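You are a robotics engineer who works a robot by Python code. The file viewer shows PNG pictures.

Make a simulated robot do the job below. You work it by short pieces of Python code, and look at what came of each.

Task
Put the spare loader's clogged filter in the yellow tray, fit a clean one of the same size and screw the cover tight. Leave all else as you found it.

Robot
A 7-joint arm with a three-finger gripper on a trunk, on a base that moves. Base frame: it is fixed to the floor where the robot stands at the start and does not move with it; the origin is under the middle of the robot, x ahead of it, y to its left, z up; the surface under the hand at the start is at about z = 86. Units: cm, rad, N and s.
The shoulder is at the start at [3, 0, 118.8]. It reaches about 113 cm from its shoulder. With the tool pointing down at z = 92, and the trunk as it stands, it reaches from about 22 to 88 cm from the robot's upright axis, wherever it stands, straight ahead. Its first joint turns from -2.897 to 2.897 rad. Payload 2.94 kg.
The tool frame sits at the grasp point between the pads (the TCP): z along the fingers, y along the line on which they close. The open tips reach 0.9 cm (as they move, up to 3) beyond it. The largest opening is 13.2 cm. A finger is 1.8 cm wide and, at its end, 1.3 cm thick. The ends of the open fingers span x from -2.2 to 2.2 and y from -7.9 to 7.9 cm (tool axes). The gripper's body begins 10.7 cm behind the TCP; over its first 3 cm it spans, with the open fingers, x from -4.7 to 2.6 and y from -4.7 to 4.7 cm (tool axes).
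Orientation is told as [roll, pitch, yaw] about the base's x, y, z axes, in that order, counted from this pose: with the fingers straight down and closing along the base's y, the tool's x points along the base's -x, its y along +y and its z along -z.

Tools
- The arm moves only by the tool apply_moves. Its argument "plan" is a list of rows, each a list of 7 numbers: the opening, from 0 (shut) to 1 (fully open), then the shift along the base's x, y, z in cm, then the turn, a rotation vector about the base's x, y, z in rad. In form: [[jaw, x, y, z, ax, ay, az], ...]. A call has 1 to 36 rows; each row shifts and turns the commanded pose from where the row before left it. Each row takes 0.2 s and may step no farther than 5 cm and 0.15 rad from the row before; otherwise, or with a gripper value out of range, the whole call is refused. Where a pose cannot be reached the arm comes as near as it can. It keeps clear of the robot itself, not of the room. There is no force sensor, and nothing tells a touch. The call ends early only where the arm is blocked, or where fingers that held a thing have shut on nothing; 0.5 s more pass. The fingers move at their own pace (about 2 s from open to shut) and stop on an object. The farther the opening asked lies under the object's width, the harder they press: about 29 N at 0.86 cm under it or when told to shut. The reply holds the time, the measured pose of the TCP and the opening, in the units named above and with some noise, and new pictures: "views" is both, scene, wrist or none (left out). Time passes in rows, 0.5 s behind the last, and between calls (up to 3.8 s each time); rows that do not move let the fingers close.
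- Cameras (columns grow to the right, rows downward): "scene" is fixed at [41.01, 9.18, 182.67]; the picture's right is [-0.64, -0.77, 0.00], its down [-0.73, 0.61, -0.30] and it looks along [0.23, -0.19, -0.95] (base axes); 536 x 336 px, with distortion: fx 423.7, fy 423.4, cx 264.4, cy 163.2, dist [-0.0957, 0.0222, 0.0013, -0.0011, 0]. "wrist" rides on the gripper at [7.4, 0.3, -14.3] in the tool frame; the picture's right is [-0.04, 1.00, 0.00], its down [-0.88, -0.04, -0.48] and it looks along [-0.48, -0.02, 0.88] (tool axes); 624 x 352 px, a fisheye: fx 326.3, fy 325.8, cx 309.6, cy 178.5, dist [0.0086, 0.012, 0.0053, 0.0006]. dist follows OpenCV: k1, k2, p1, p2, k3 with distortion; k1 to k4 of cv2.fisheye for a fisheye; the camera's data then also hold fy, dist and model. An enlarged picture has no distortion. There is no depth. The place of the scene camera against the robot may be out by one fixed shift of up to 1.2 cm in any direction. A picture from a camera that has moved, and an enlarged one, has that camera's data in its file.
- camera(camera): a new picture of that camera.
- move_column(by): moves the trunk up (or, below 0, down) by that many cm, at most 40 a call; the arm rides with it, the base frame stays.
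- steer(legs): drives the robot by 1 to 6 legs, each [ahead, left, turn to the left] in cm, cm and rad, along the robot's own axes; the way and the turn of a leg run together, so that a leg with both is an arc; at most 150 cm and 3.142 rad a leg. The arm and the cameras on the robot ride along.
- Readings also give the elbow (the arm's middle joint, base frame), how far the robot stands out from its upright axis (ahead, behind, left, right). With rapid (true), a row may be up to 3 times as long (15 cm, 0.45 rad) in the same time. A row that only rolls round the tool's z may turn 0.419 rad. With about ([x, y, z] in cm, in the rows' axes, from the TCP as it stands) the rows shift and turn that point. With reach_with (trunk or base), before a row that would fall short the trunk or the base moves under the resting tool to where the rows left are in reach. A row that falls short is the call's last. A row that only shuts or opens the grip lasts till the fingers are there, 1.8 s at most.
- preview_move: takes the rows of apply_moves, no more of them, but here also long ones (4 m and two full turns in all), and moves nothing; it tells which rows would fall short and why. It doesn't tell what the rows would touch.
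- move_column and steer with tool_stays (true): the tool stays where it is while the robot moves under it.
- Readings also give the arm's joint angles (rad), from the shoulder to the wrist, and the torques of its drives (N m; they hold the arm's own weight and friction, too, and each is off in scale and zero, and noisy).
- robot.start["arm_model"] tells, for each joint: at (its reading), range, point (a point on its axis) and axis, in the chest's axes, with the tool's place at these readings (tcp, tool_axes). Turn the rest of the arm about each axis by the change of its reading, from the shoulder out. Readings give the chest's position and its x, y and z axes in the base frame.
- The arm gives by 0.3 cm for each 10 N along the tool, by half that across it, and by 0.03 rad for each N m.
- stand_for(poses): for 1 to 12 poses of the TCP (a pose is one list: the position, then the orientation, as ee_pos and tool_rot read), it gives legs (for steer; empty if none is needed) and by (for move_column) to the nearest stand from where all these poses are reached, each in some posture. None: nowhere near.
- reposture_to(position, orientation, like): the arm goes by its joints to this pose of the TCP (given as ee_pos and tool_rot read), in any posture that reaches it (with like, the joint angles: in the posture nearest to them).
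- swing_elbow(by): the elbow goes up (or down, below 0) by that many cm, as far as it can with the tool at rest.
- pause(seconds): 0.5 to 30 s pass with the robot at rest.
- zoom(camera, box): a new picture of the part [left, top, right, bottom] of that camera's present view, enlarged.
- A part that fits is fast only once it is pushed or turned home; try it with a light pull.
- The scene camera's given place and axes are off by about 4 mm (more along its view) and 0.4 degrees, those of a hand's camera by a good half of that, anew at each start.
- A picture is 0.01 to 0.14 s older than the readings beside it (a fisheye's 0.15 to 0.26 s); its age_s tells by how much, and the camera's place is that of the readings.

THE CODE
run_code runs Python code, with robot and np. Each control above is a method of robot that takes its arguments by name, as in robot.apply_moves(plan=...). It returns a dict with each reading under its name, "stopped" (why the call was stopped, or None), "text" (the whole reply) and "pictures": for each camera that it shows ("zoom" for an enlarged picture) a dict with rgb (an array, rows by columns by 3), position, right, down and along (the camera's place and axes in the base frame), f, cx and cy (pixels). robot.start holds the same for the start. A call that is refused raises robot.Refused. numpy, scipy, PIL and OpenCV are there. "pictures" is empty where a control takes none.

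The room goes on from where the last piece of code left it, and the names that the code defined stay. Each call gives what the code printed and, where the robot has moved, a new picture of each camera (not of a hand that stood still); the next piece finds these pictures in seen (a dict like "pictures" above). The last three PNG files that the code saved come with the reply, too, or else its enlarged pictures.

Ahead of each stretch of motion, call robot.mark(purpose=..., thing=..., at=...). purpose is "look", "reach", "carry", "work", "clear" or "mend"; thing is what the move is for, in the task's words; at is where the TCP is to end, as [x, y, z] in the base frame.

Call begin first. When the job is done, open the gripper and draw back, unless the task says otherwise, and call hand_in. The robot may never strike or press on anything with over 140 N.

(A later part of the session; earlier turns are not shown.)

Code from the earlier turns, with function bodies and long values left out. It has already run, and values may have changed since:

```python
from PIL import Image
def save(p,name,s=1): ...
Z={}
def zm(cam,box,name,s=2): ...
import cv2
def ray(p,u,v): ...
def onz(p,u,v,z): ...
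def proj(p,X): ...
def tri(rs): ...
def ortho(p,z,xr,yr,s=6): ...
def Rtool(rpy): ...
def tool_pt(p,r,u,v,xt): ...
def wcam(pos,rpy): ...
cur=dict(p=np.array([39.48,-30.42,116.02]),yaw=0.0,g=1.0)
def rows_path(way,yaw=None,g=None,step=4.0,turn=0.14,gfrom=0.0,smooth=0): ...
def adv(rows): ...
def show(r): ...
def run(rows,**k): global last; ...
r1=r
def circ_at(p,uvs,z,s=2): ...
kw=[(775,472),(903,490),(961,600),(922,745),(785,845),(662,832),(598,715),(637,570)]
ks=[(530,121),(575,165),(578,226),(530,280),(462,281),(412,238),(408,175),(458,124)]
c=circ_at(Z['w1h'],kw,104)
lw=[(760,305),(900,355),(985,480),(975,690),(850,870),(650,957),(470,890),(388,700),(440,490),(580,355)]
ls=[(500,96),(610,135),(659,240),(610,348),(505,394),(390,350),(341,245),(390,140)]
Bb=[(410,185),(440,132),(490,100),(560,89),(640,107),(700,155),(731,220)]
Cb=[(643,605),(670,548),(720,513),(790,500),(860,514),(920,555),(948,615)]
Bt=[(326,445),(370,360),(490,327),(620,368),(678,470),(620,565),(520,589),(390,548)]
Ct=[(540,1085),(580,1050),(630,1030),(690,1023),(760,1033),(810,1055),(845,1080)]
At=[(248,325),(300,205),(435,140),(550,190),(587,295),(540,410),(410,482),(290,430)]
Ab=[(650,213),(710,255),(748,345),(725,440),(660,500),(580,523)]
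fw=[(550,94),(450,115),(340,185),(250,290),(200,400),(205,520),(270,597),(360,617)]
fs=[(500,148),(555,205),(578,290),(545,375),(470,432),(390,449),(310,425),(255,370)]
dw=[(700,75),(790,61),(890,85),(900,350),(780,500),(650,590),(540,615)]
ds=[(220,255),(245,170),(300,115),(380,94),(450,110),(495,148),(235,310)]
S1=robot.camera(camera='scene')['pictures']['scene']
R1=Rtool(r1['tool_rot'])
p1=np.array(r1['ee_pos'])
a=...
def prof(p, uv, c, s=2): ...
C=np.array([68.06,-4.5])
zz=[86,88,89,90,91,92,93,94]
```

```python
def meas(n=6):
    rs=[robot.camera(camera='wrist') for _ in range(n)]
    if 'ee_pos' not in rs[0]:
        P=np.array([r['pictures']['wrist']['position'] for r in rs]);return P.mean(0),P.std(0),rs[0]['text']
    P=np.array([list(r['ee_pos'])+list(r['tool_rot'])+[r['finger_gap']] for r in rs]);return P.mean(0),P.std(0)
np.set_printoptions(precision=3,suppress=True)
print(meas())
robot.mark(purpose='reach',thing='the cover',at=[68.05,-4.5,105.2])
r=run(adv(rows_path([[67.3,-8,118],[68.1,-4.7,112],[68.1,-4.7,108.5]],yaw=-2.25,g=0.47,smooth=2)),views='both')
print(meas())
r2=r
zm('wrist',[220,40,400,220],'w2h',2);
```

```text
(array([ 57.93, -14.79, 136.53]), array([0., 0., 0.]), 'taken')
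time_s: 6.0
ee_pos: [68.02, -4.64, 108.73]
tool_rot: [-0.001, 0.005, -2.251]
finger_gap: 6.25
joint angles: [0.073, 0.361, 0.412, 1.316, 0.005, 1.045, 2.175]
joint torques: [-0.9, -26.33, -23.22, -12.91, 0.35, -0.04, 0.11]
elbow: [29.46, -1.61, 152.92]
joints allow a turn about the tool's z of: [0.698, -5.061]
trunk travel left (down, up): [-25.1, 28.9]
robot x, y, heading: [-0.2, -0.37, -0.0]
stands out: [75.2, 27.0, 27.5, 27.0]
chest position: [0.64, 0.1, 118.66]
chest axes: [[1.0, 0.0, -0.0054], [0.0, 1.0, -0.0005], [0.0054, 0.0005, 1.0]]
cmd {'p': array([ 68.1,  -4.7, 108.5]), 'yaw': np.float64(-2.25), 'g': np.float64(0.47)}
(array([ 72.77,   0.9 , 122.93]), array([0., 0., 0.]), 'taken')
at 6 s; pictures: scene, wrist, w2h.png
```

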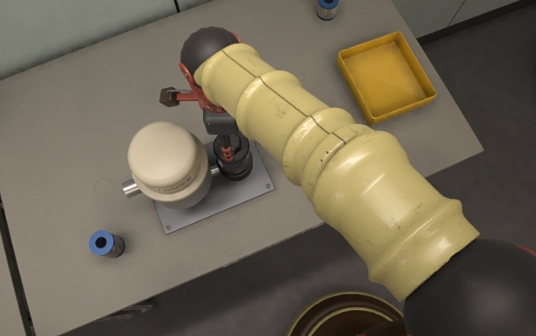

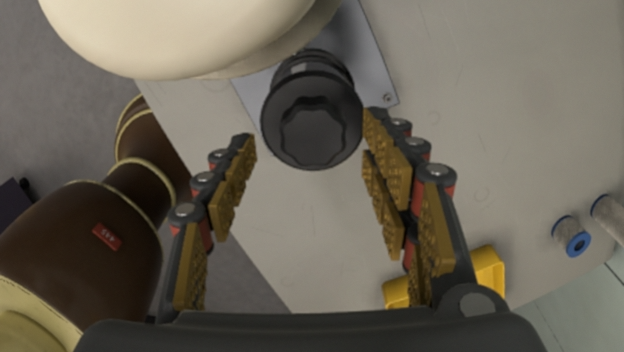

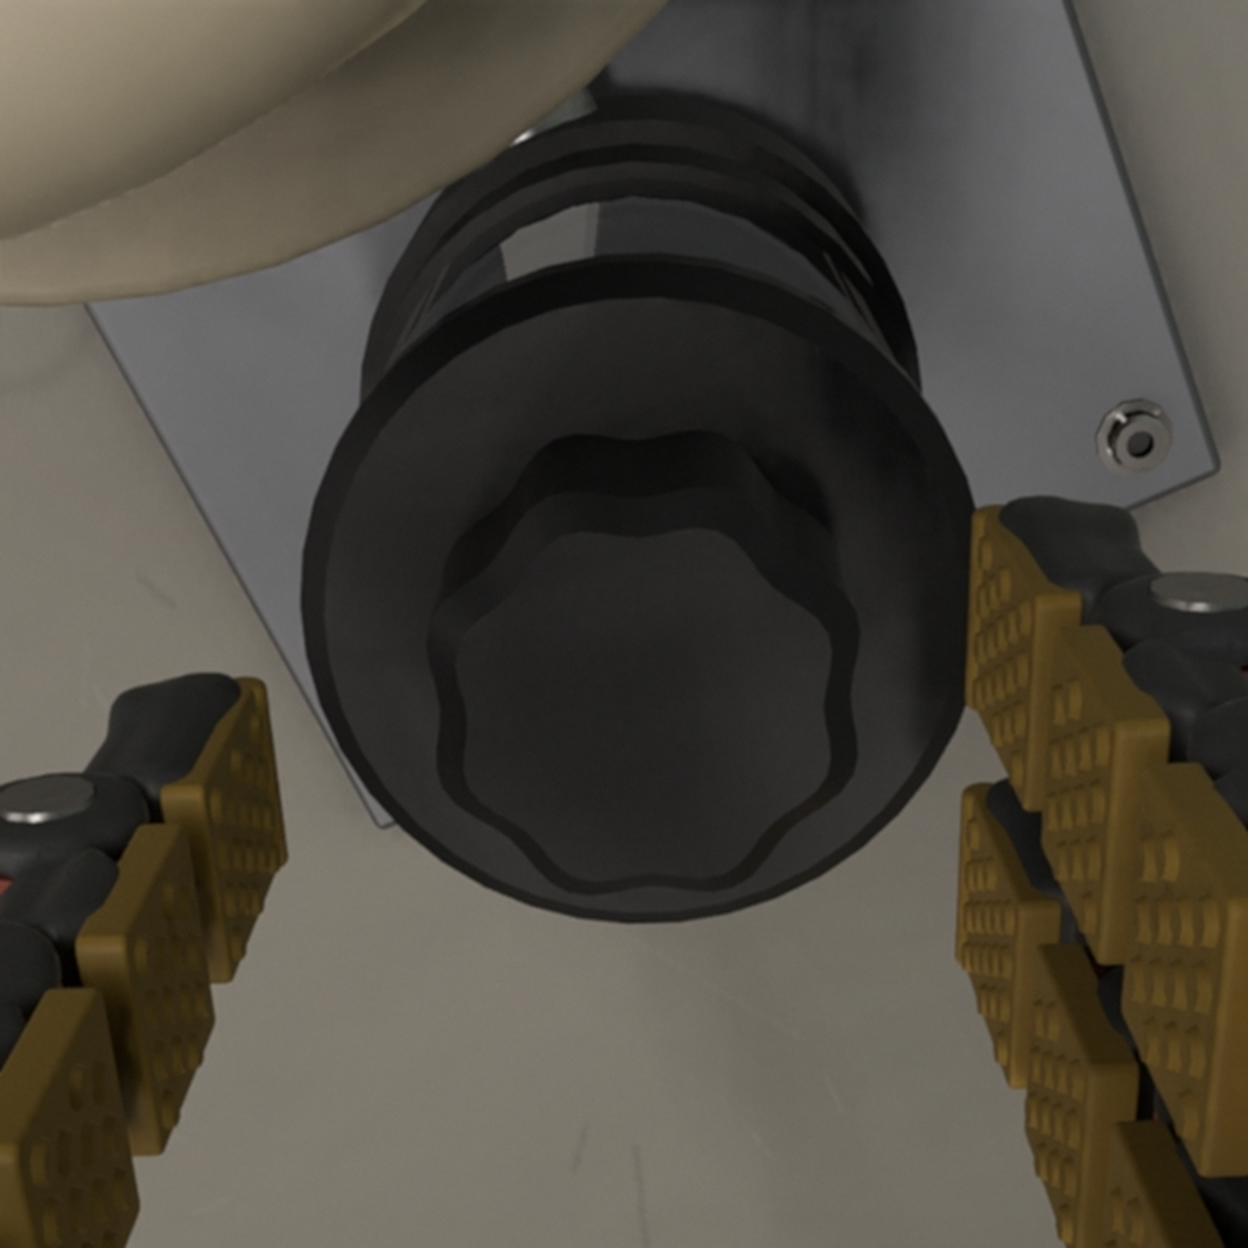

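```python
k2=[(573,533),(712,529),(827,628),(826,778),(730,873),(575,878),(467,782),(459,643)]
for z in (103,103.5,104,104.5): print(z,circ_at(Z['w2h'],k2,z),circ_at(Z['w1h'],kw,z))
l2=[(640,297),(850,365),(945,520),(930,730),(820,860),(640,913),(450,850),(335,690),(330,540),(440,365)]
for z in (101,101.5,102): print('lid',z,circ_at(Z['w2h'],l2,z),circ_at(Z['w1h'],lw,z))
print('bolt',tri([ray(Z['w1h'],108/2,1106/2),ray(Z['w2h'],1141/2,443/2)]),onz(Z['w2h'],1141/2,443/2,86.5),onz(Z['w1h'],108/2,1106/2,86.5))
for uv,x in [((974,511),2.2),((967,706),0.4),((962,790),-0.4),((957,960),-2.2),((264,682),0.9),((287,860),-0.9),((1203,590),2.3),((42,797),1.0)]:
    print(uv,tool_pt(Z['w2h'],r2,uv[0]/2,uv[1]/2,x))
f2=[(20,304),(150,294),(300,255),(450,182),(580,85),(660,5)]
for z in (104,104.5,105): print('flange',z,circ_at(Z['w2h'],f2,z))
zm('scene',[190,100,275,190],'s2h',2);
zm('wrist',[540,180,624,270],'w2b',1.5);
```

```text
103 [67.803 -5.014  2.019  0.007] [68.313 -4.253  1.978  0.014]
103.5 [67.928 -4.865  1.968  0.007] [68.158 -4.41   1.949  0.013]
104 [68.052 -4.717  1.918  0.007] [68.003 -4.567  1.919  0.013]
104.5 [68.177 -4.568  1.867  0.007] [67.848 -4.724  1.89   0.013]
lid 101 [67.932 -4.807  3.515  0.023] [68.15  -4.425  3.503  0.04 ]
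lid 101.5 [68.042 -4.677  3.435  0.022] [68.006 -4.571  3.453  0.04 ]
lid 102 [68.153 -4.546  3.355  0.022] [67.863 -4.717  3.404  0.039]
bolt (array([ 73.49 , -11.703,  86.946]), [0.02786835171826104, 0.027868351718245372]) [ 73.522 -11.877  86.5  ] [ 73.606 -11.66   86.5  ]
(974, 511) [2.2   2.974 3.346]
(967, 706) [0.4   2.984 3.386]
(962, 790) [-0.4    2.959  3.334]
(957, 960) [-2.2    2.98   3.382]
(264, 682) [ 0.9   -3.321  3.395]
(287, 860) [-0.9   -3.342  3.463]
(1203, 590) [2.3   4.281 0.727]
(42, 797) [ 1.    -4.651  0.749]
flange 104 [71.633  7.77   7.883  0.002]
flange 104.5 [71.663  7.589  7.674  0.002]
flange 105 [71.694  7.407  7.466  0.002]
at 6 s; pictures: s2h.png, w2b.png
```

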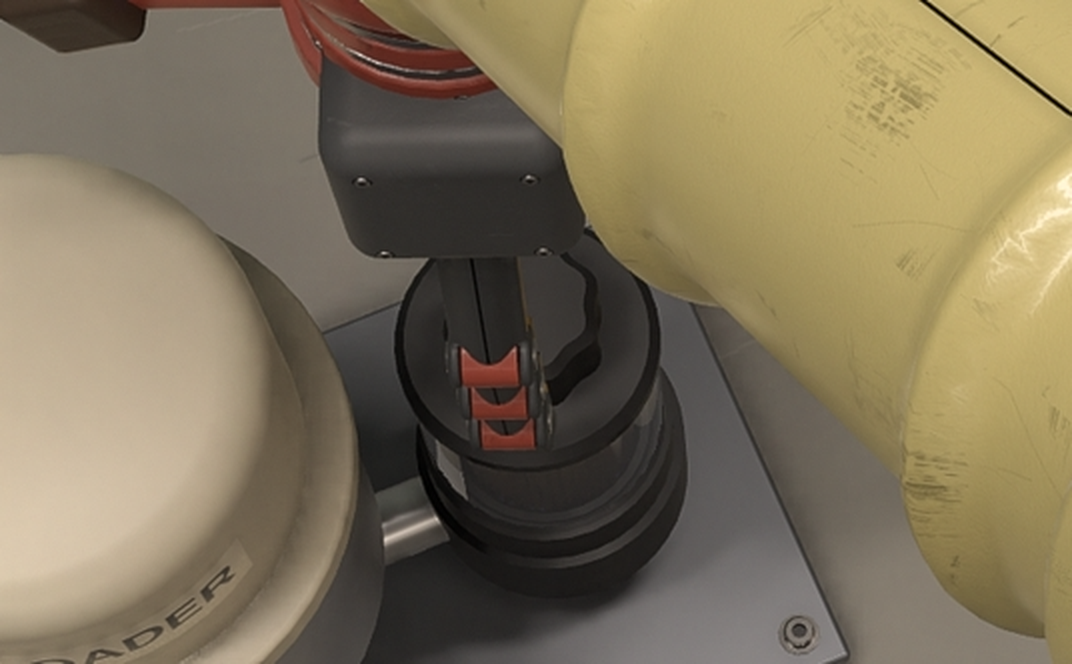

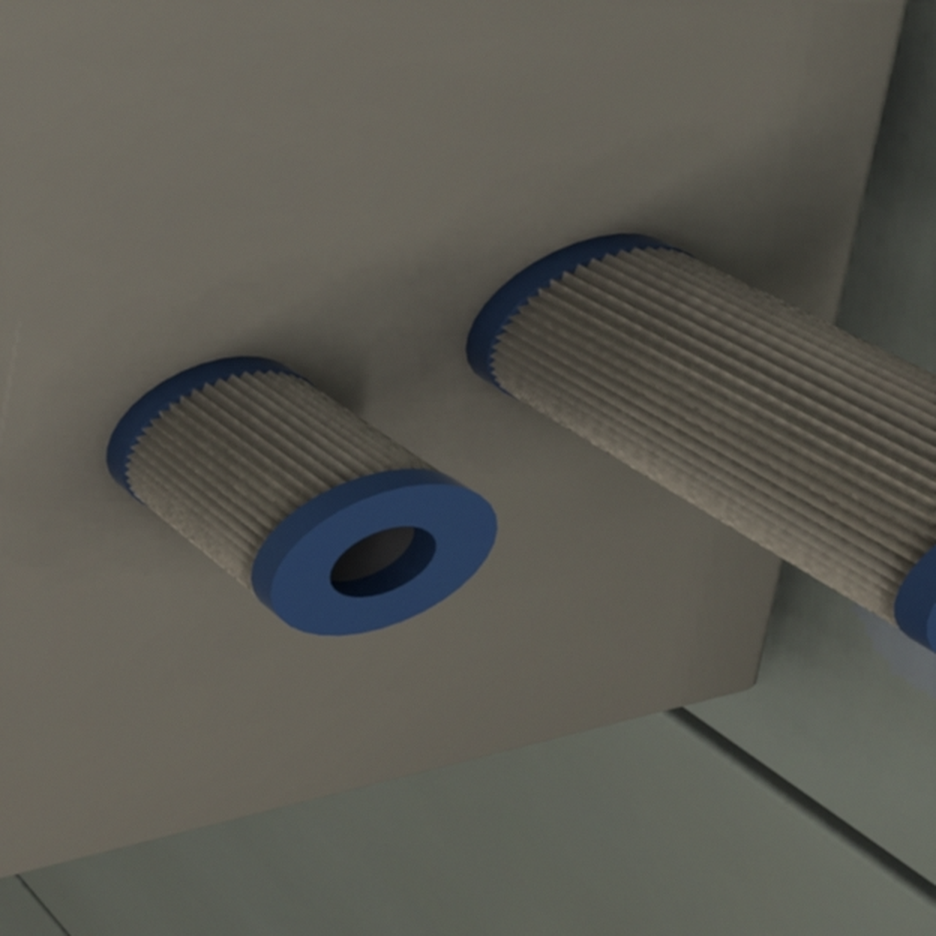

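```python
rows=adv(rows_path([[68.22,-4.78,105.25]],step=1.2))
rows+=adv([[0.2,0,0,0,0,0,0]])
r=run(rows,views='none');r3=r
zm('wrist',[220,40,400,220],'w3h',1.5);
zm('scene',[190,110,275,195],'s3h',2);
```

```text
time_s: 8.0
ee_pos: [68.15, -4.77, 105.46]
tool_rot: [-0.001, 0.003, -2.25]
finger_gap: 3.96
joint angles: [0.075, 0.386, 0.436, 1.321, 0.003, 0.993, 2.173]
joint torques: [-1.31, -26.3, -22.4, -12.05, 0.48, 0.56, 0.19]
elbow: [30.59, -1.89, 151.85]
joints allow a turn about the tool's z of: [0.698, -5.061]
trunk travel left (down, up): [-25.1, 28.9]
robot x, y, heading: [-0.2, -0.37, -0.0]
stands out: [75.3, 27.0, 27.5, 27.0]
chest position: [0.68, 0.09, 118.66]
chest axes: [[1.0, 0.0, -0.0058], [0.0, 1.0, -0.0004], [0.0058, 0.0004, 1.0]]
cmd {'p': array([ 68.22,  -4.78, 105.25]), 'yaw': np.float64(-2.25), 'g': np.float64(0.2)}
at 8 s; pictures: scene, wrist, w3h.png, s3h.png
```

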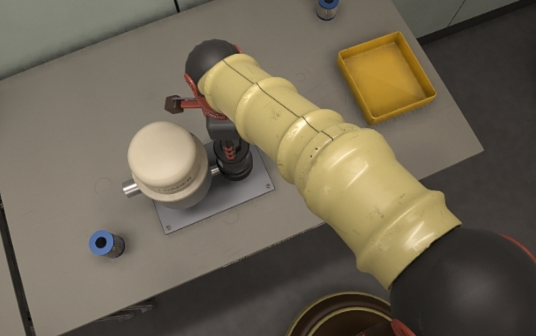

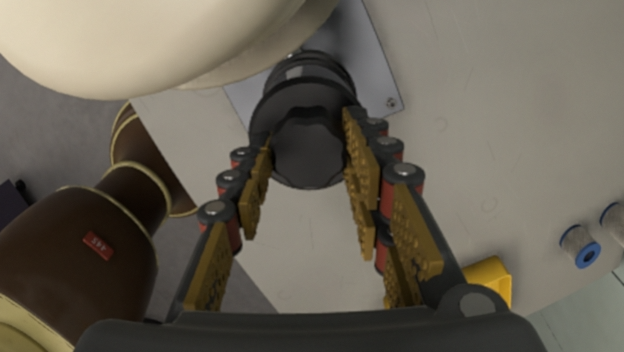

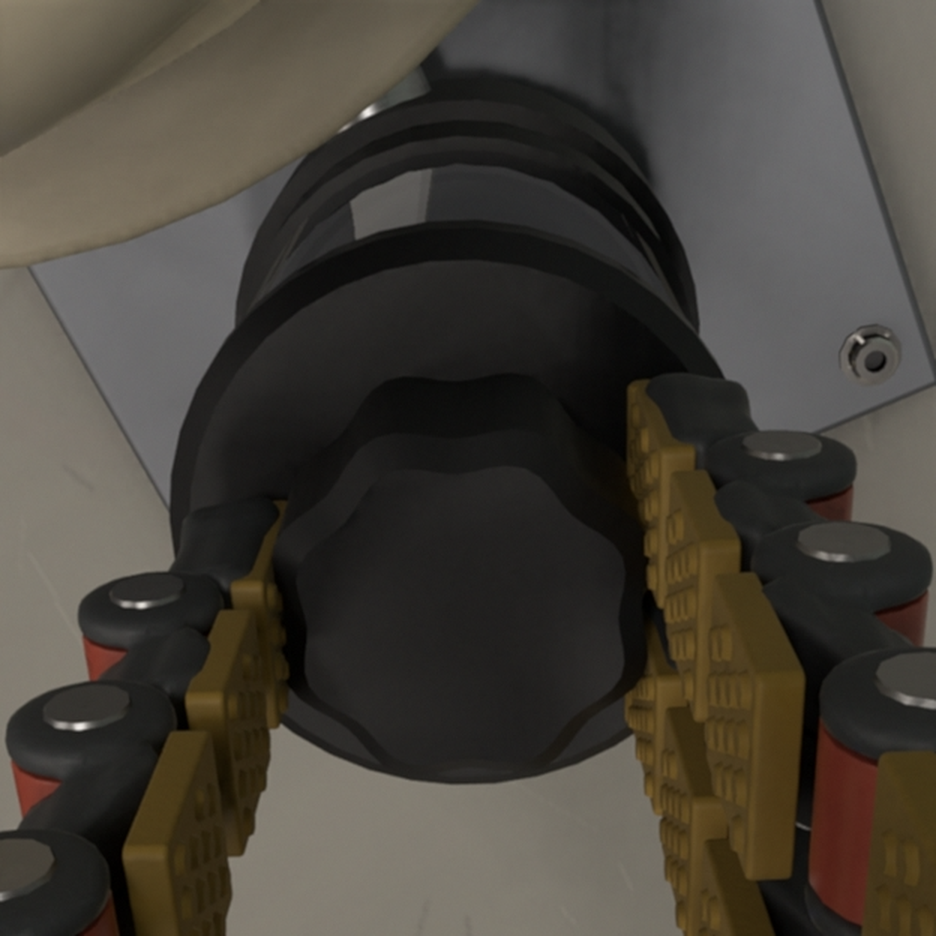

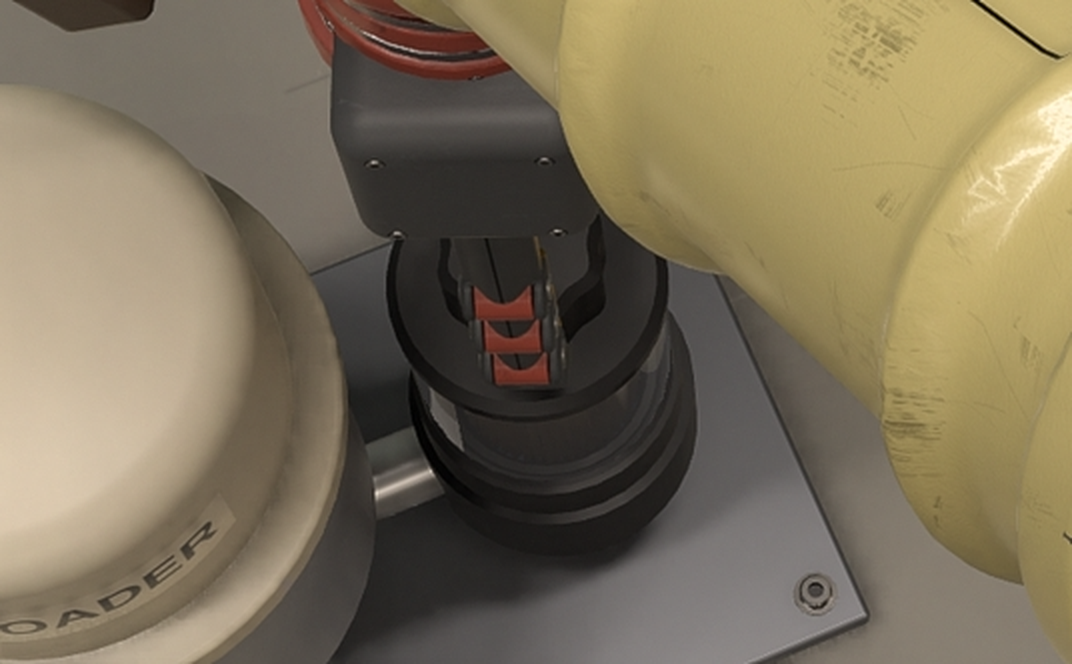

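```python
robot.mark(purpose='work',thing='the cover',at=[68.15,-4.77,105.8])
r=run(adv(rows_path([cur['p']+[0,0,0.07]],yaw=-0.85,turn=0.145)),views='none');r4=r
zm('wrist',[220,40,400,220],'w4h',1.5);
zm('scene',[190,110,275,195],'s4h',2);
```

```text
time_s: 10.4
ee_pos: [68.39, -4.73, 105.55]
tool_rot: [-0.001, 0.001, -0.848]
finger_gap: 3.96
joint angles: [0.073, 0.389, 0.433, 1.318, 0.0, 0.998, 0.773]
joint torques: [-0.97, -25.11, -21.01, -10.39, 0.41, 1.55, 0.23]
elbow: [30.42, -1.89, 151.46]
joints allow a turn about the tool's z of: [2.094, -3.665]
trunk travel left (down, up): [-25.1, 28.9]
robot x, y, heading: [-0.2, -0.37, -0.0]
stands out: [73.6, 27.0, 27.5, 27.0]
chest position: [0.75, 0.09, 118.67]
chest axes: [[1.0, 0.0, -0.0064], [0.0, 1.0, -0.0004], [0.0064, 0.0004, 1.0]]
cmd {'p': array([ 68.22,  -4.78, 105.32]), 'yaw': np.float64(-0.8500000000000003), 'g': np.float64(0.2)}
at 10 s; pictures: scene, wrist, w4h.png, s4h.png
```

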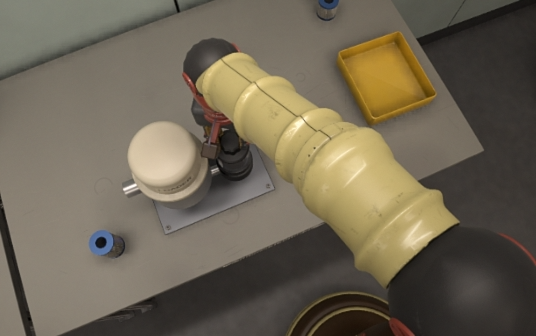

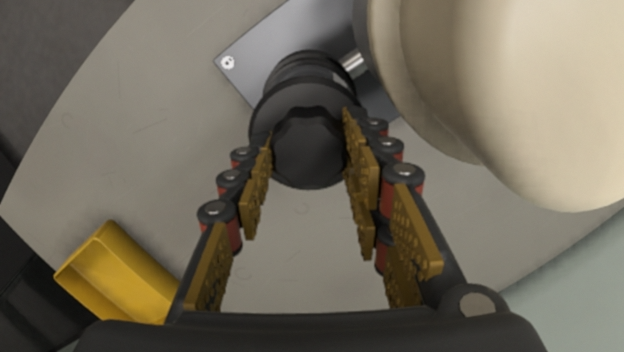

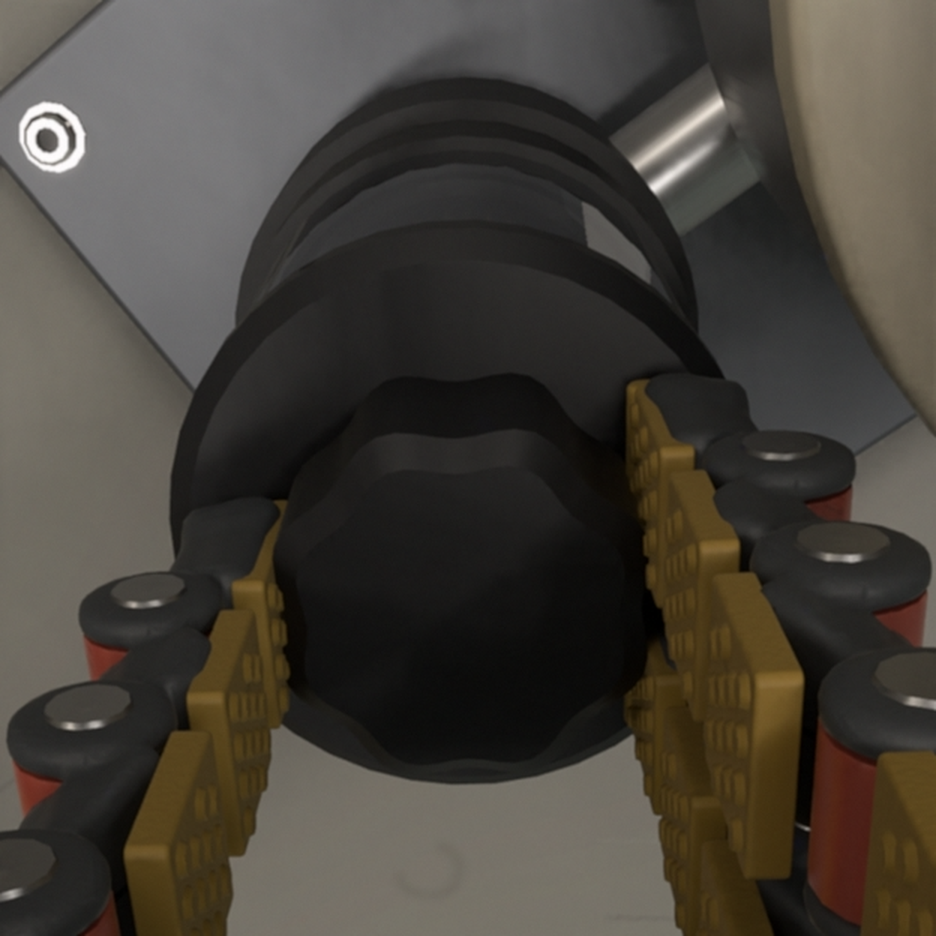

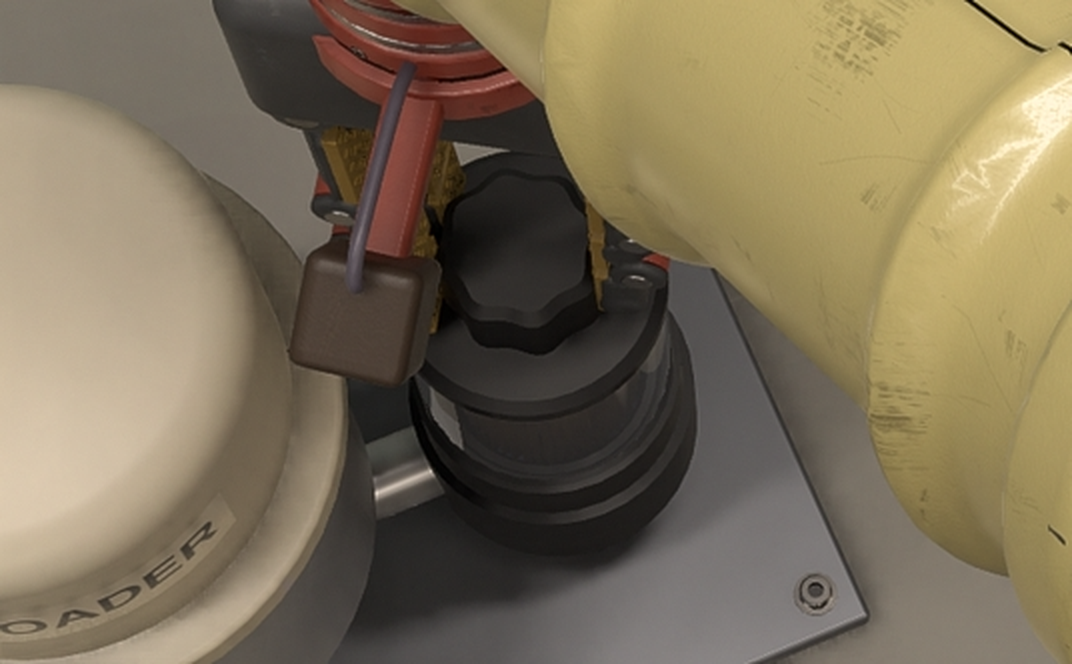

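```python
Cc=np.array([68.34,-4.65]);ecc=0.186
def screw_rows(yaw,dz,e=None,turn=0.148,g=None):
    e=ecc if e is None else e
    n=int(np.ceil(abs(yaw-cur['yaw'])/turn));ys=np.linspace(cur['yaw'],yaw,n+1)
    P=np.array([[Cc[0]+e*np.cos(y),Cc[1]+e*np.sin(y),cur['p'][2]+dz*i/n] for i,y in enumerate(ys)])
    off=cur['p']-P[0]
    for i in range(n+1): P[i]+=off*max(0,1-i/min(3,n))
    return [[float(cur['g'] if g is None else g)]+[float(v) for v in P[i+1]-P[i]]+[0,0,float(ys[i+1]-ys[i])] for i in range(n)]
r=run(adv(screw_rows(2.8,0.33)),views='none');r5=r
zm('wrist',[220,40,400,220],'w5h',1.5);
zm('scene',[190,110,275,195],'s5h',2);
```

```text
time_s: 15.7
ee_pos: [68.1, -4.56, 105.81]
tool_rot: [-0.001, 0.001, 2.801]
finger_gap: 3.96
joint angles: [0.072, 0.382, 0.435, 1.323, 0.003, 0.995, -2.875]
joint torques: [-1.91, -25.32, -21.97, -12.13, 0.62, -0.17, 0.16]
elbow: [30.49, -2.17, 151.86]
joints allow a turn about the tool's z of: [5.76, 0.0]
trunk travel left (down, up): [-25.1, 28.9]
robot x, y, heading: [-0.2, -0.37, -0.0]
stands out: [77.3, 27.0, 27.4, 27.0]
chest position: [0.59, 0.13, 118.66]
chest axes: [[1.0, 0.0, -0.005], [0.0, 1.0, -0.0002], [0.005, 0.0002, 1.0]]
cmd {'p': array([ 68.165,  -4.588, 105.65 ]), 'yaw': np.float64(2.8), 'g': np.float64(0.2)}
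at 16 s; pictures: scene, wrist, w5h.png, s5h.png
```

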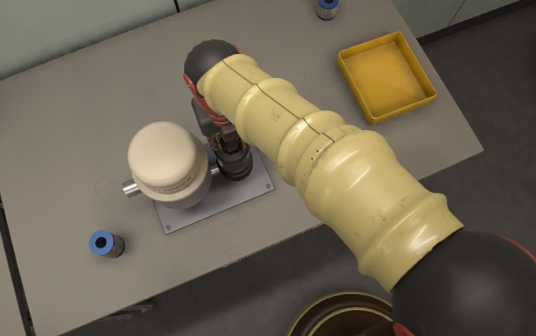

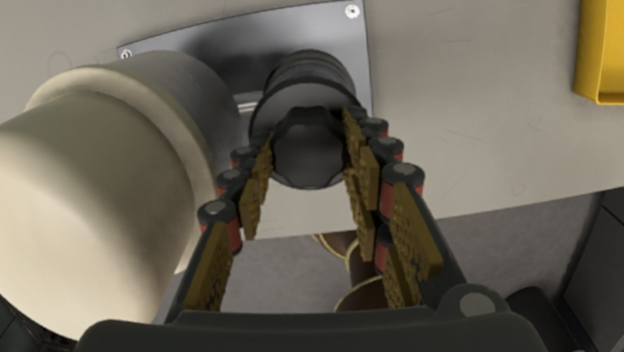

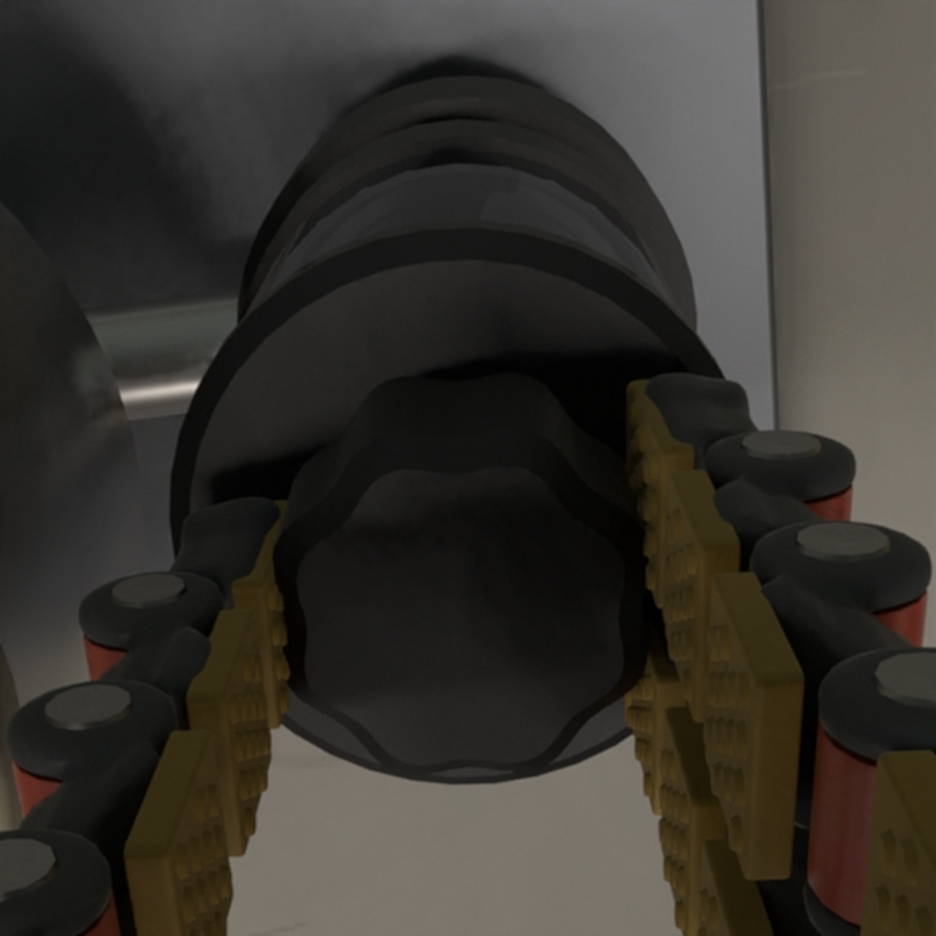

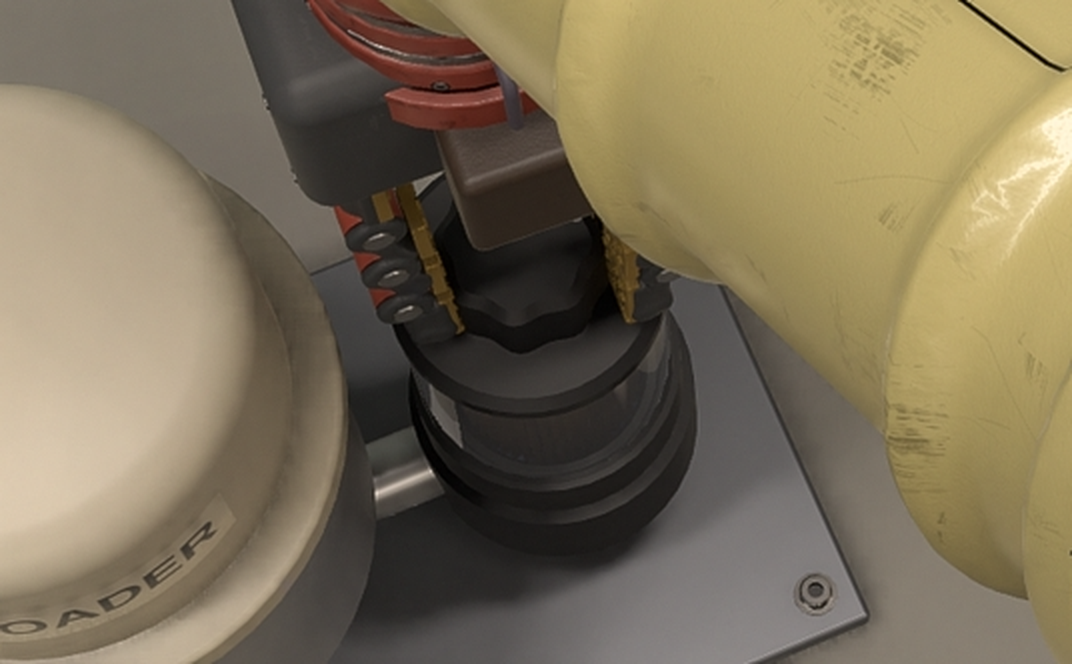

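```python
r=run(adv([[0.2,0,0,0.4,0,0,0]]),views='none');r6=r
zm('scene',[190,110,275,195],'s6h',2);
```

```text
time_s: 16.0
ee_pos: [68.1, -4.56, 105.81]
tool_rot: [-0.001, 0.0, 2.801]
finger_gap: 3.96
joint angles: [0.072, 0.38, 0.435, 1.325, 0.002, 0.995, -2.875]
joint torques: [-2.73, -29.73, -25.88, -14.7, 0.7, 0.07, 0.23]
elbow: [30.49, -2.17, 151.86]
joints allow a turn about the tool's z of: [5.76, 0.0]
trunk travel left (down, up): [-25.1, 28.9]
robot x, y, heading: [-0.2, -0.37, -0.0]
stands out: [77.3, 27.0, 27.4, 27.0]
chest position: [0.63, 0.01, 118.69]
chest axes: [[1.0, 0.0, -0.0056], [0.0, 1.0, 0.0], [0.0056, 0.0, 1.0]]
cmd {'p': array([ 68.165,  -4.588, 106.05 ]), 'yaw': np.float64(2.8), 'g': np.float64(0.2)}
at 16 s; pictures: scene, wrist, s6h.png
```

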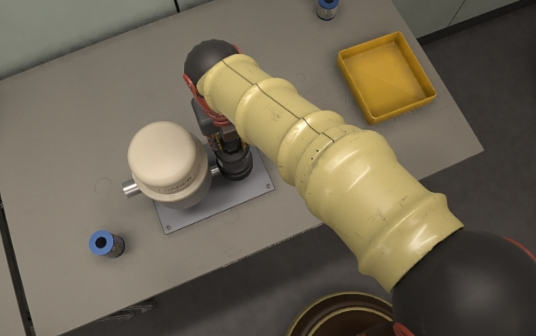

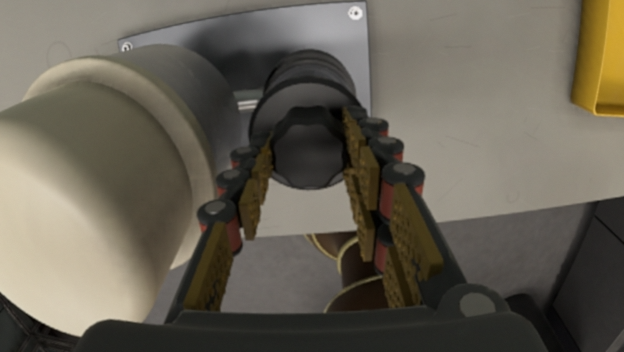

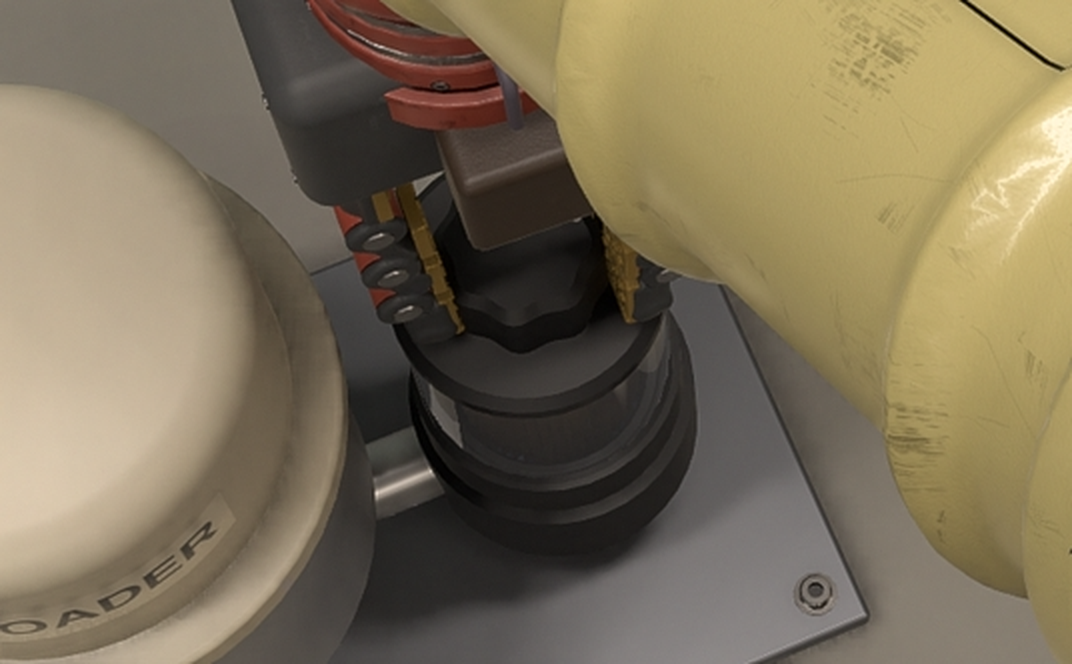

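```python
robot.mark(purpose='reach',thing='the cover',at=[68.27,-4.63,105.8])
rows=adv([[0.2,0,0,-0.42,0,0,0],[0.40,0,0,0,0,0,0]])
rows+=adv(rows_path([[68.30,-4.78,108.3]],step=1.4))
rows+=adv(rows_path([cur['p']],yaw=2.8-1.5*np.pi,turn=0.4))
rows+=adv(rows_path([[68.34,-4.65,105.6]],step=1.4))
rows+=adv([[0.2,0,0,0,0,0,0]])
rows=[[0.0 if abs(v)<1e-9 else v for v in q] for q in rows]
print(np.array(rows))
r=run(rows,views='none');r7=r
zm('wrist',[220,40,400,220],'w7h',1.5);
```

```text
[[ 0.2    0.     0.    -0.42   0.     0.     0.   ]
 [ 0.4    0.     0.     0.     0.     0.     0.   ]
 [ 0.4    0.068 -0.096  1.335  0.     0.     0.   ]
 [ 0.4    0.068 -0.096  1.335  0.     0.     0.   ]
 [ 0.4    0.     0.     0.     0.     0.    -0.393]
 [ 0.4    0.     0.     0.     0.     0.    -0.393]
 [ 0.4    0.     0.     0.     0.     0.    -0.393]
 [ 0.4    0.     0.     0.     0.     0.    -0.393]
 [ 0.4    0.     0.     0.     0.     0.    -0.393]
 [ 0.4    0.     0.     0.     0.     0.    -0.393]
 [ 0.4    0.     0.     0.     0.     0.    -0.393]
 [ 0.4    0.     0.     0.     0.     0.    -0.393]
 [ 0.4    0.     0.     0.     0.     0.    -0.393]
 [ 0.4    0.     0.     0.     0.     0.    -0.393]
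 [ 0.4    0.     0.     0.     0.     0.    -0.393]
 [ 0.4    0.     0.     0.     0.     0.    -0.393]
 [ 0.4    0.02   0.065 -1.35   0.     0.     0.   ]
 [ 0.4    0.02   0.065 -1.35   0.     0.     0.   ]
 [ 0.2    0.     0.     0.     0.     0.     0.   ]]
time_s: 21.7
ee_pos: [68.23, -4.66, 105.56]
tool_rot: [-0.003, -0.005, -1.909]
finger_gap: 3.96
joint angles: [0.072, 0.391, 0.431, 1.312, -0.002, 1.005, 1.838]
joint torques: [-0.65, -26.53, -23.65, -13.34, 0.37, -0.08, 0.12]
elbow: [30.88, -2.04, 151.67]
joints allow a turn about the tool's z of: [1.047, -4.712]
trunk travel left (down, up): [-25.1, 28.9]
robot x, y, heading: [-0.2, -0.37, -0.0]
stands out: [73.6, 27.0, 27.5, 27.0]
chest position: [0.63, -0.01, 118.65]
chest axes: [[1.0, 0.0, -0.0054], [0.0, 1.0, -0.0006], [0.0054, 0.0006, 1.0]]
cmd {'p': array([ 68.34,  -4.65, 105.6 ]), 'yaw': np.float64(-1.9123889803846899), 'g': np.float64(0.2)}
at 22 s; pictures: scene, wrist, w7h.png
```

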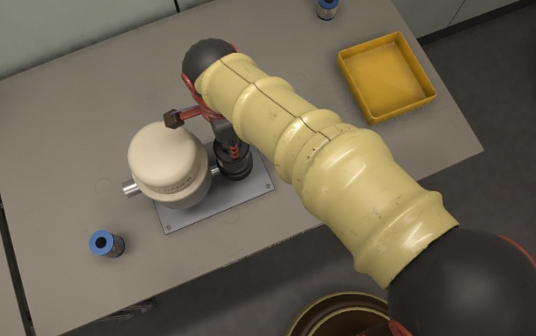

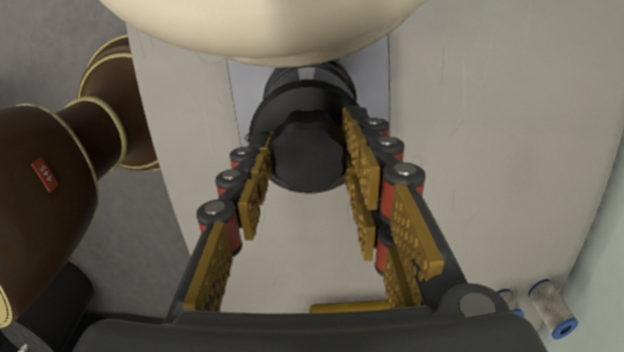

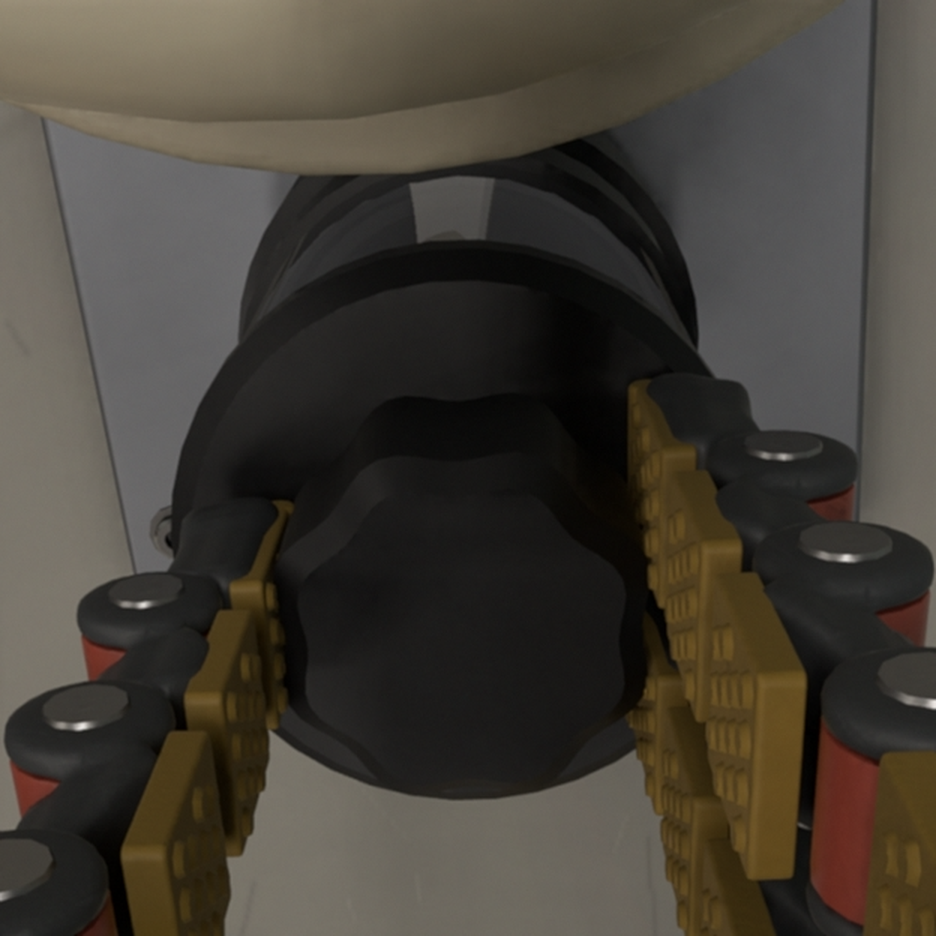

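```python
robot.mark(purpose='work',thing='the cover',at=[68.27,-4.63,106.2])
ecc=0.03
r=run(adv(screw_rows(-0.45,0.09+0.3)),views='none');r8=r
print(meas(2))
```

```text
time_s: 24.1
ee_pos: [68.17, -4.54, 105.83]
tool_rot: [-0.004, -0.002, -0.445]
finger_gap: 3.96
joint angles: [0.07, 0.38, 0.435, 1.321, -0.005, 0.997, 0.375]
joint torques: [-0.36, -33.28, -29.55, -17.37, 0.3, -0.55, 0.18]
elbow: [30.66, -1.75, 151.88]
joints allow a turn about the tool's z of: [2.618, -3.316]
trunk travel left (down, up): [-25.1, 28.9]
robot x, y, heading: [-0.2, -0.37, -0.0]
stands out: [73.4, 27.0, 27.5, 27.0]
chest position: [0.73, 0.11, 118.53]
chest axes: [[1.0, 0.0, -0.0062], [0.0, 1.0, -0.0006], [0.0062, 0.0006, 1.0]]
cmd {'p': array([ 68.367,  -4.663, 105.99 ]), 'yaw': np.float64(-0.44999999999999996), 'g': np.float64(0.2)}
(array([ 61.51,  -1.11, 120.1 ]), array([0., 0., 0.]), 'taken')
at 24 s; pictures: scene, wrist
```

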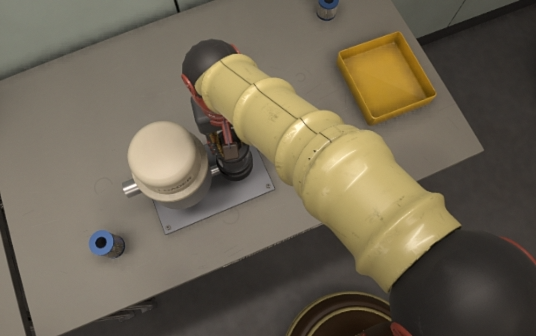

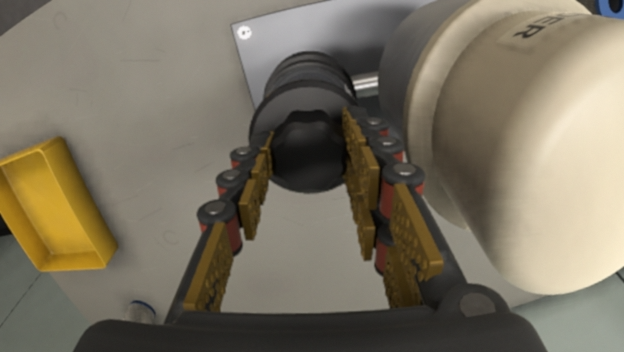

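```python
r=run(adv(screw_rows(1.15,0.08)),views='none');r9=r
```

```text
time_s: 26.7
ee_pos: [68.27, -4.74, 105.9]
tool_rot: [-0.004, 0.002, 1.148]
finger_gap: 3.96
joint angles: [0.072, 0.382, 0.433, 1.319, -0.005, 0.998, -1.218]
joint torques: [-1.74, -32.49, -30.47, -18.52, 0.52, -1.05, 0.12]
elbow: [30.66, -1.75, 151.88]
joints allow a turn about the tool's z of: [4.189, -1.745]
trunk travel left (down, up): [-25.1, 28.9]
robot x, y, heading: [-0.2, -0.37, -0.0]
stands out: [73.4, 27.0, 27.5, 27.0]
chest position: [0.65, 0.12, 118.59]
chest axes: [[1.0, 0.0, -0.0056], [0.0, 1.0, -0.0003], [0.0056, 0.0003, 1.0]]
cmd {'p': array([ 68.352,  -4.623, 106.07 ]), 'yaw': np.float64(1.15), 'g': np.float64(0.2)}
at 27 s; pictures: scene, wrist
```

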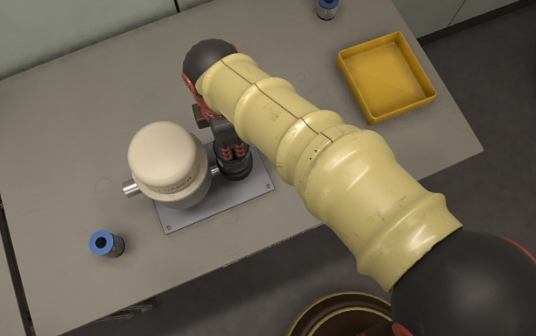

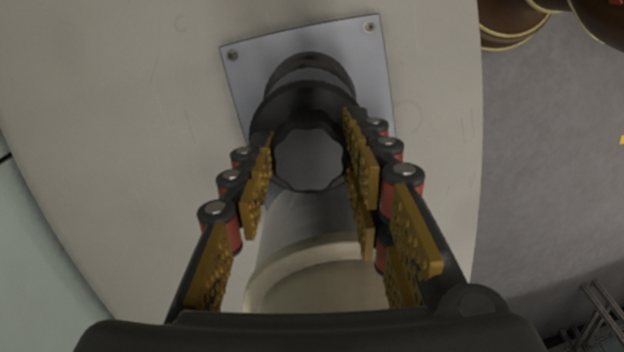

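```python
r=run(adv(screw_rows(2.85,0.08)),views='none');r10=r
zm('scene',[190,110,275,195],'s10h',2);
zm('wrist',[220,40,400,220],'w10h',1.5);
```

```text
time_s: 29.4
ee_pos: [68.21, -4.72, 105.96]
tool_rot: [-0.003, 0.001, 2.857]
finger_gap: 3.96
joint angles: [0.073, 0.377, 0.433, 1.323, 0.003, 0.997, -2.932]
joint torques: [-1.27, -32.49, -29.45, -16.63, 0.44, 0.09, 0.15]
elbow: [30.48, -2.05, 151.77]
joints allow a turn about the tool's z of: [5.934, 0.0]
trunk travel left (down, up): [-25.1, 28.9]
robot x, y, heading: [-0.2, -0.37, -0.0]
stands out: [77.6, 27.0, 27.5, 27.0]
chest position: [0.89, 0.01, 118.65]
chest axes: [[1.0, 0.0, -0.0068], [0.0, 1.0, -0.0003], [0.0068, 0.0003, 1.0]]
cmd {'p': array([ 68.311,  -4.641, 106.15 ]), 'yaw': np.float64(2.85), 'g': np.float64(0.2)}
at 29 s; pictures: scene, wrist, s10h.png, w10h.png
```

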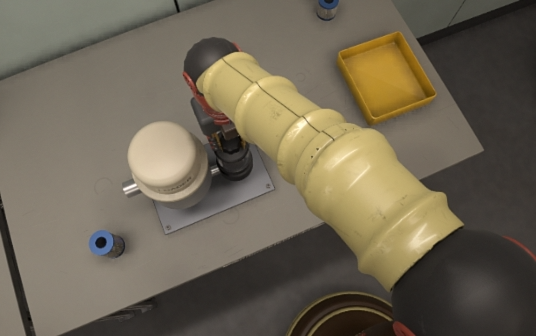

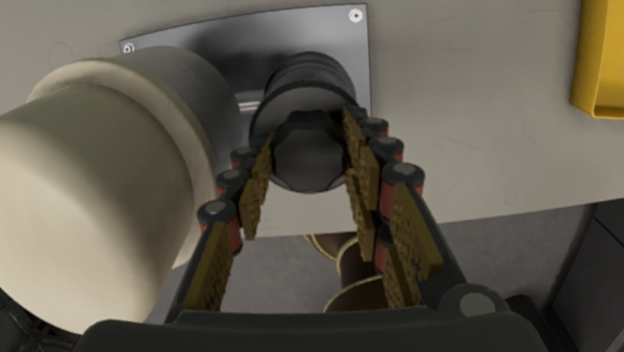

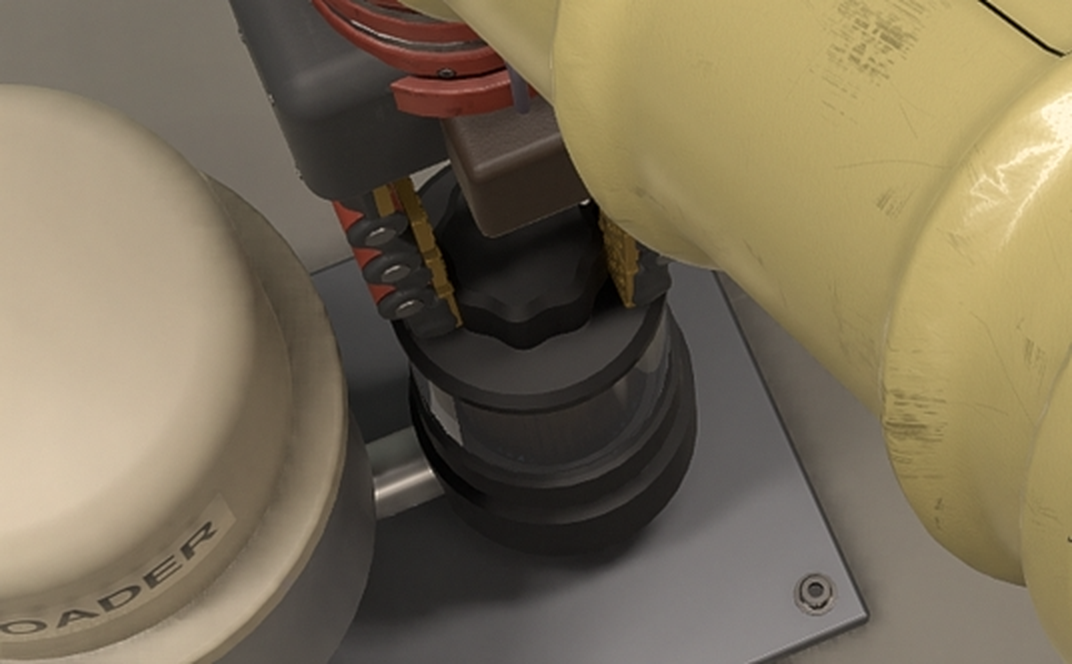

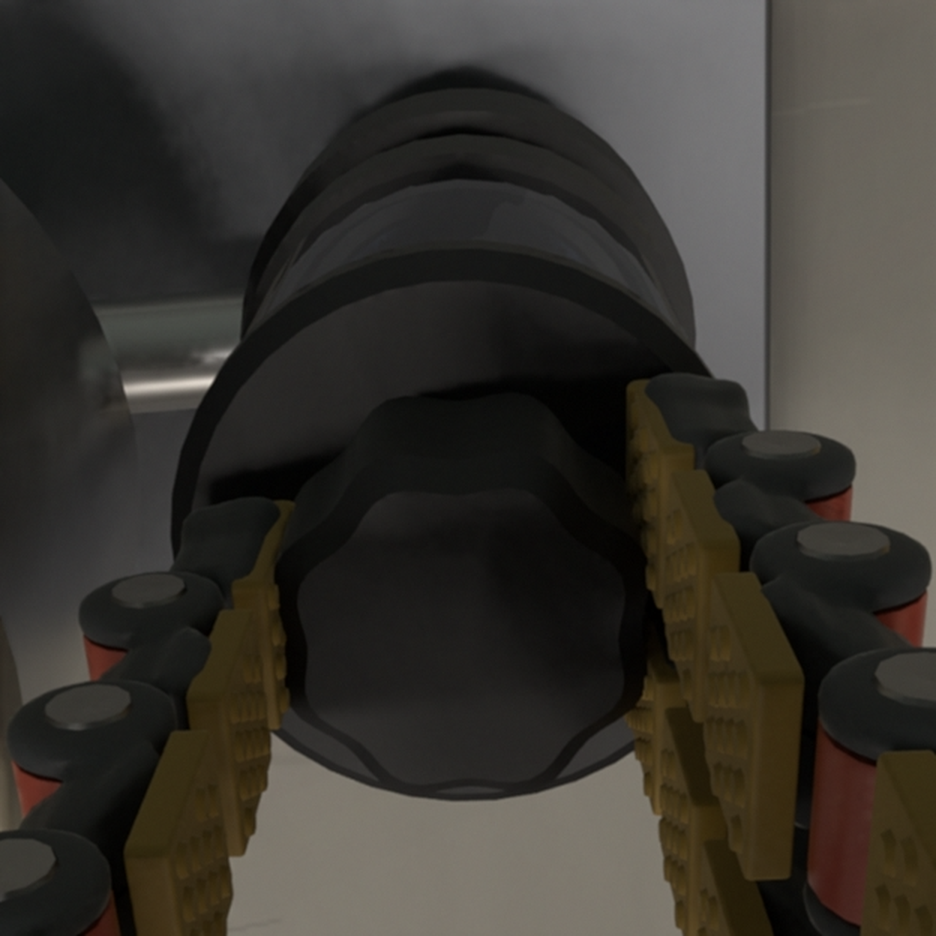

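```python
def shift(a,b,box):
    x0,y0,x1,y1=box
    A=cv2.cvtColor(np.asarray(a['rgb']).astype('uint8'),cv2.COLOR_RGB2GRAY).astype('float32');B=cv2.cvtColor(np.asarray(b['rgb']).astype('uint8'),cv2.COLOR_RGB2GRAY).astype('float32')
    return A[y0:y1,x0:x1].mean(1),B[y0:y1,x0:x1].mean(1)
ims=[]
for n in ('s3h','s4h','s5h','s6h','s10h'):
    a=np.asarray(Z[n]['rgb']).astype(float)[180:285,255:290]
    ims.append(cv2.resize(np.clip(a*3,0,255).astype('uint8'),None,fx=7,fy=7,interpolation=cv2.INTER_CUBIC))
Image.fromarray(np.hstack(ims)).save('cmp.png')
print(proj(Z['s3h'],[[64.8,-2.8,101],[64.8,-2.8,102],[64.6,-2.7,92],[64.6,-2.7,93]]))
r=robot.pause(seconds=0.5);print(r['text'])
```

```text
[[276.093 203.134]
 [274.782 197.247]
 [287.531 254.414]
 [286.456 249.59 ]]
time_s: 29.9
ee_pos: [68.21, -4.72, 105.96]
tool_rot: [-0.003, 0.001, 2.857]
finger_gap: 3.96
joint angles: [0.073, 0.379, 0.433, 1.323, 0.003, 0.997, -2.932]
joint torques: [-1.2, -32.32, -29.18, -16.56, 0.49, 0.21, 0.23]
elbow: [29.84, -1.96, 151.92]
trunk travel left (down, up): [-25.1, 28.9]
robot x, y, heading: [-0.2, -0.37, -0.0]
stands out: [77.6, 27.0, 27.5, 27.0]
chest position: [0.89, 0.01, 118.65]
chest axes: [[1.0, 0.0, -0.0067], [0.0, 1.0, -0.0003], [0.0067, 0.0003, 1.0]]
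at 30 s; pictures: scene, wrist, cmp.png
```

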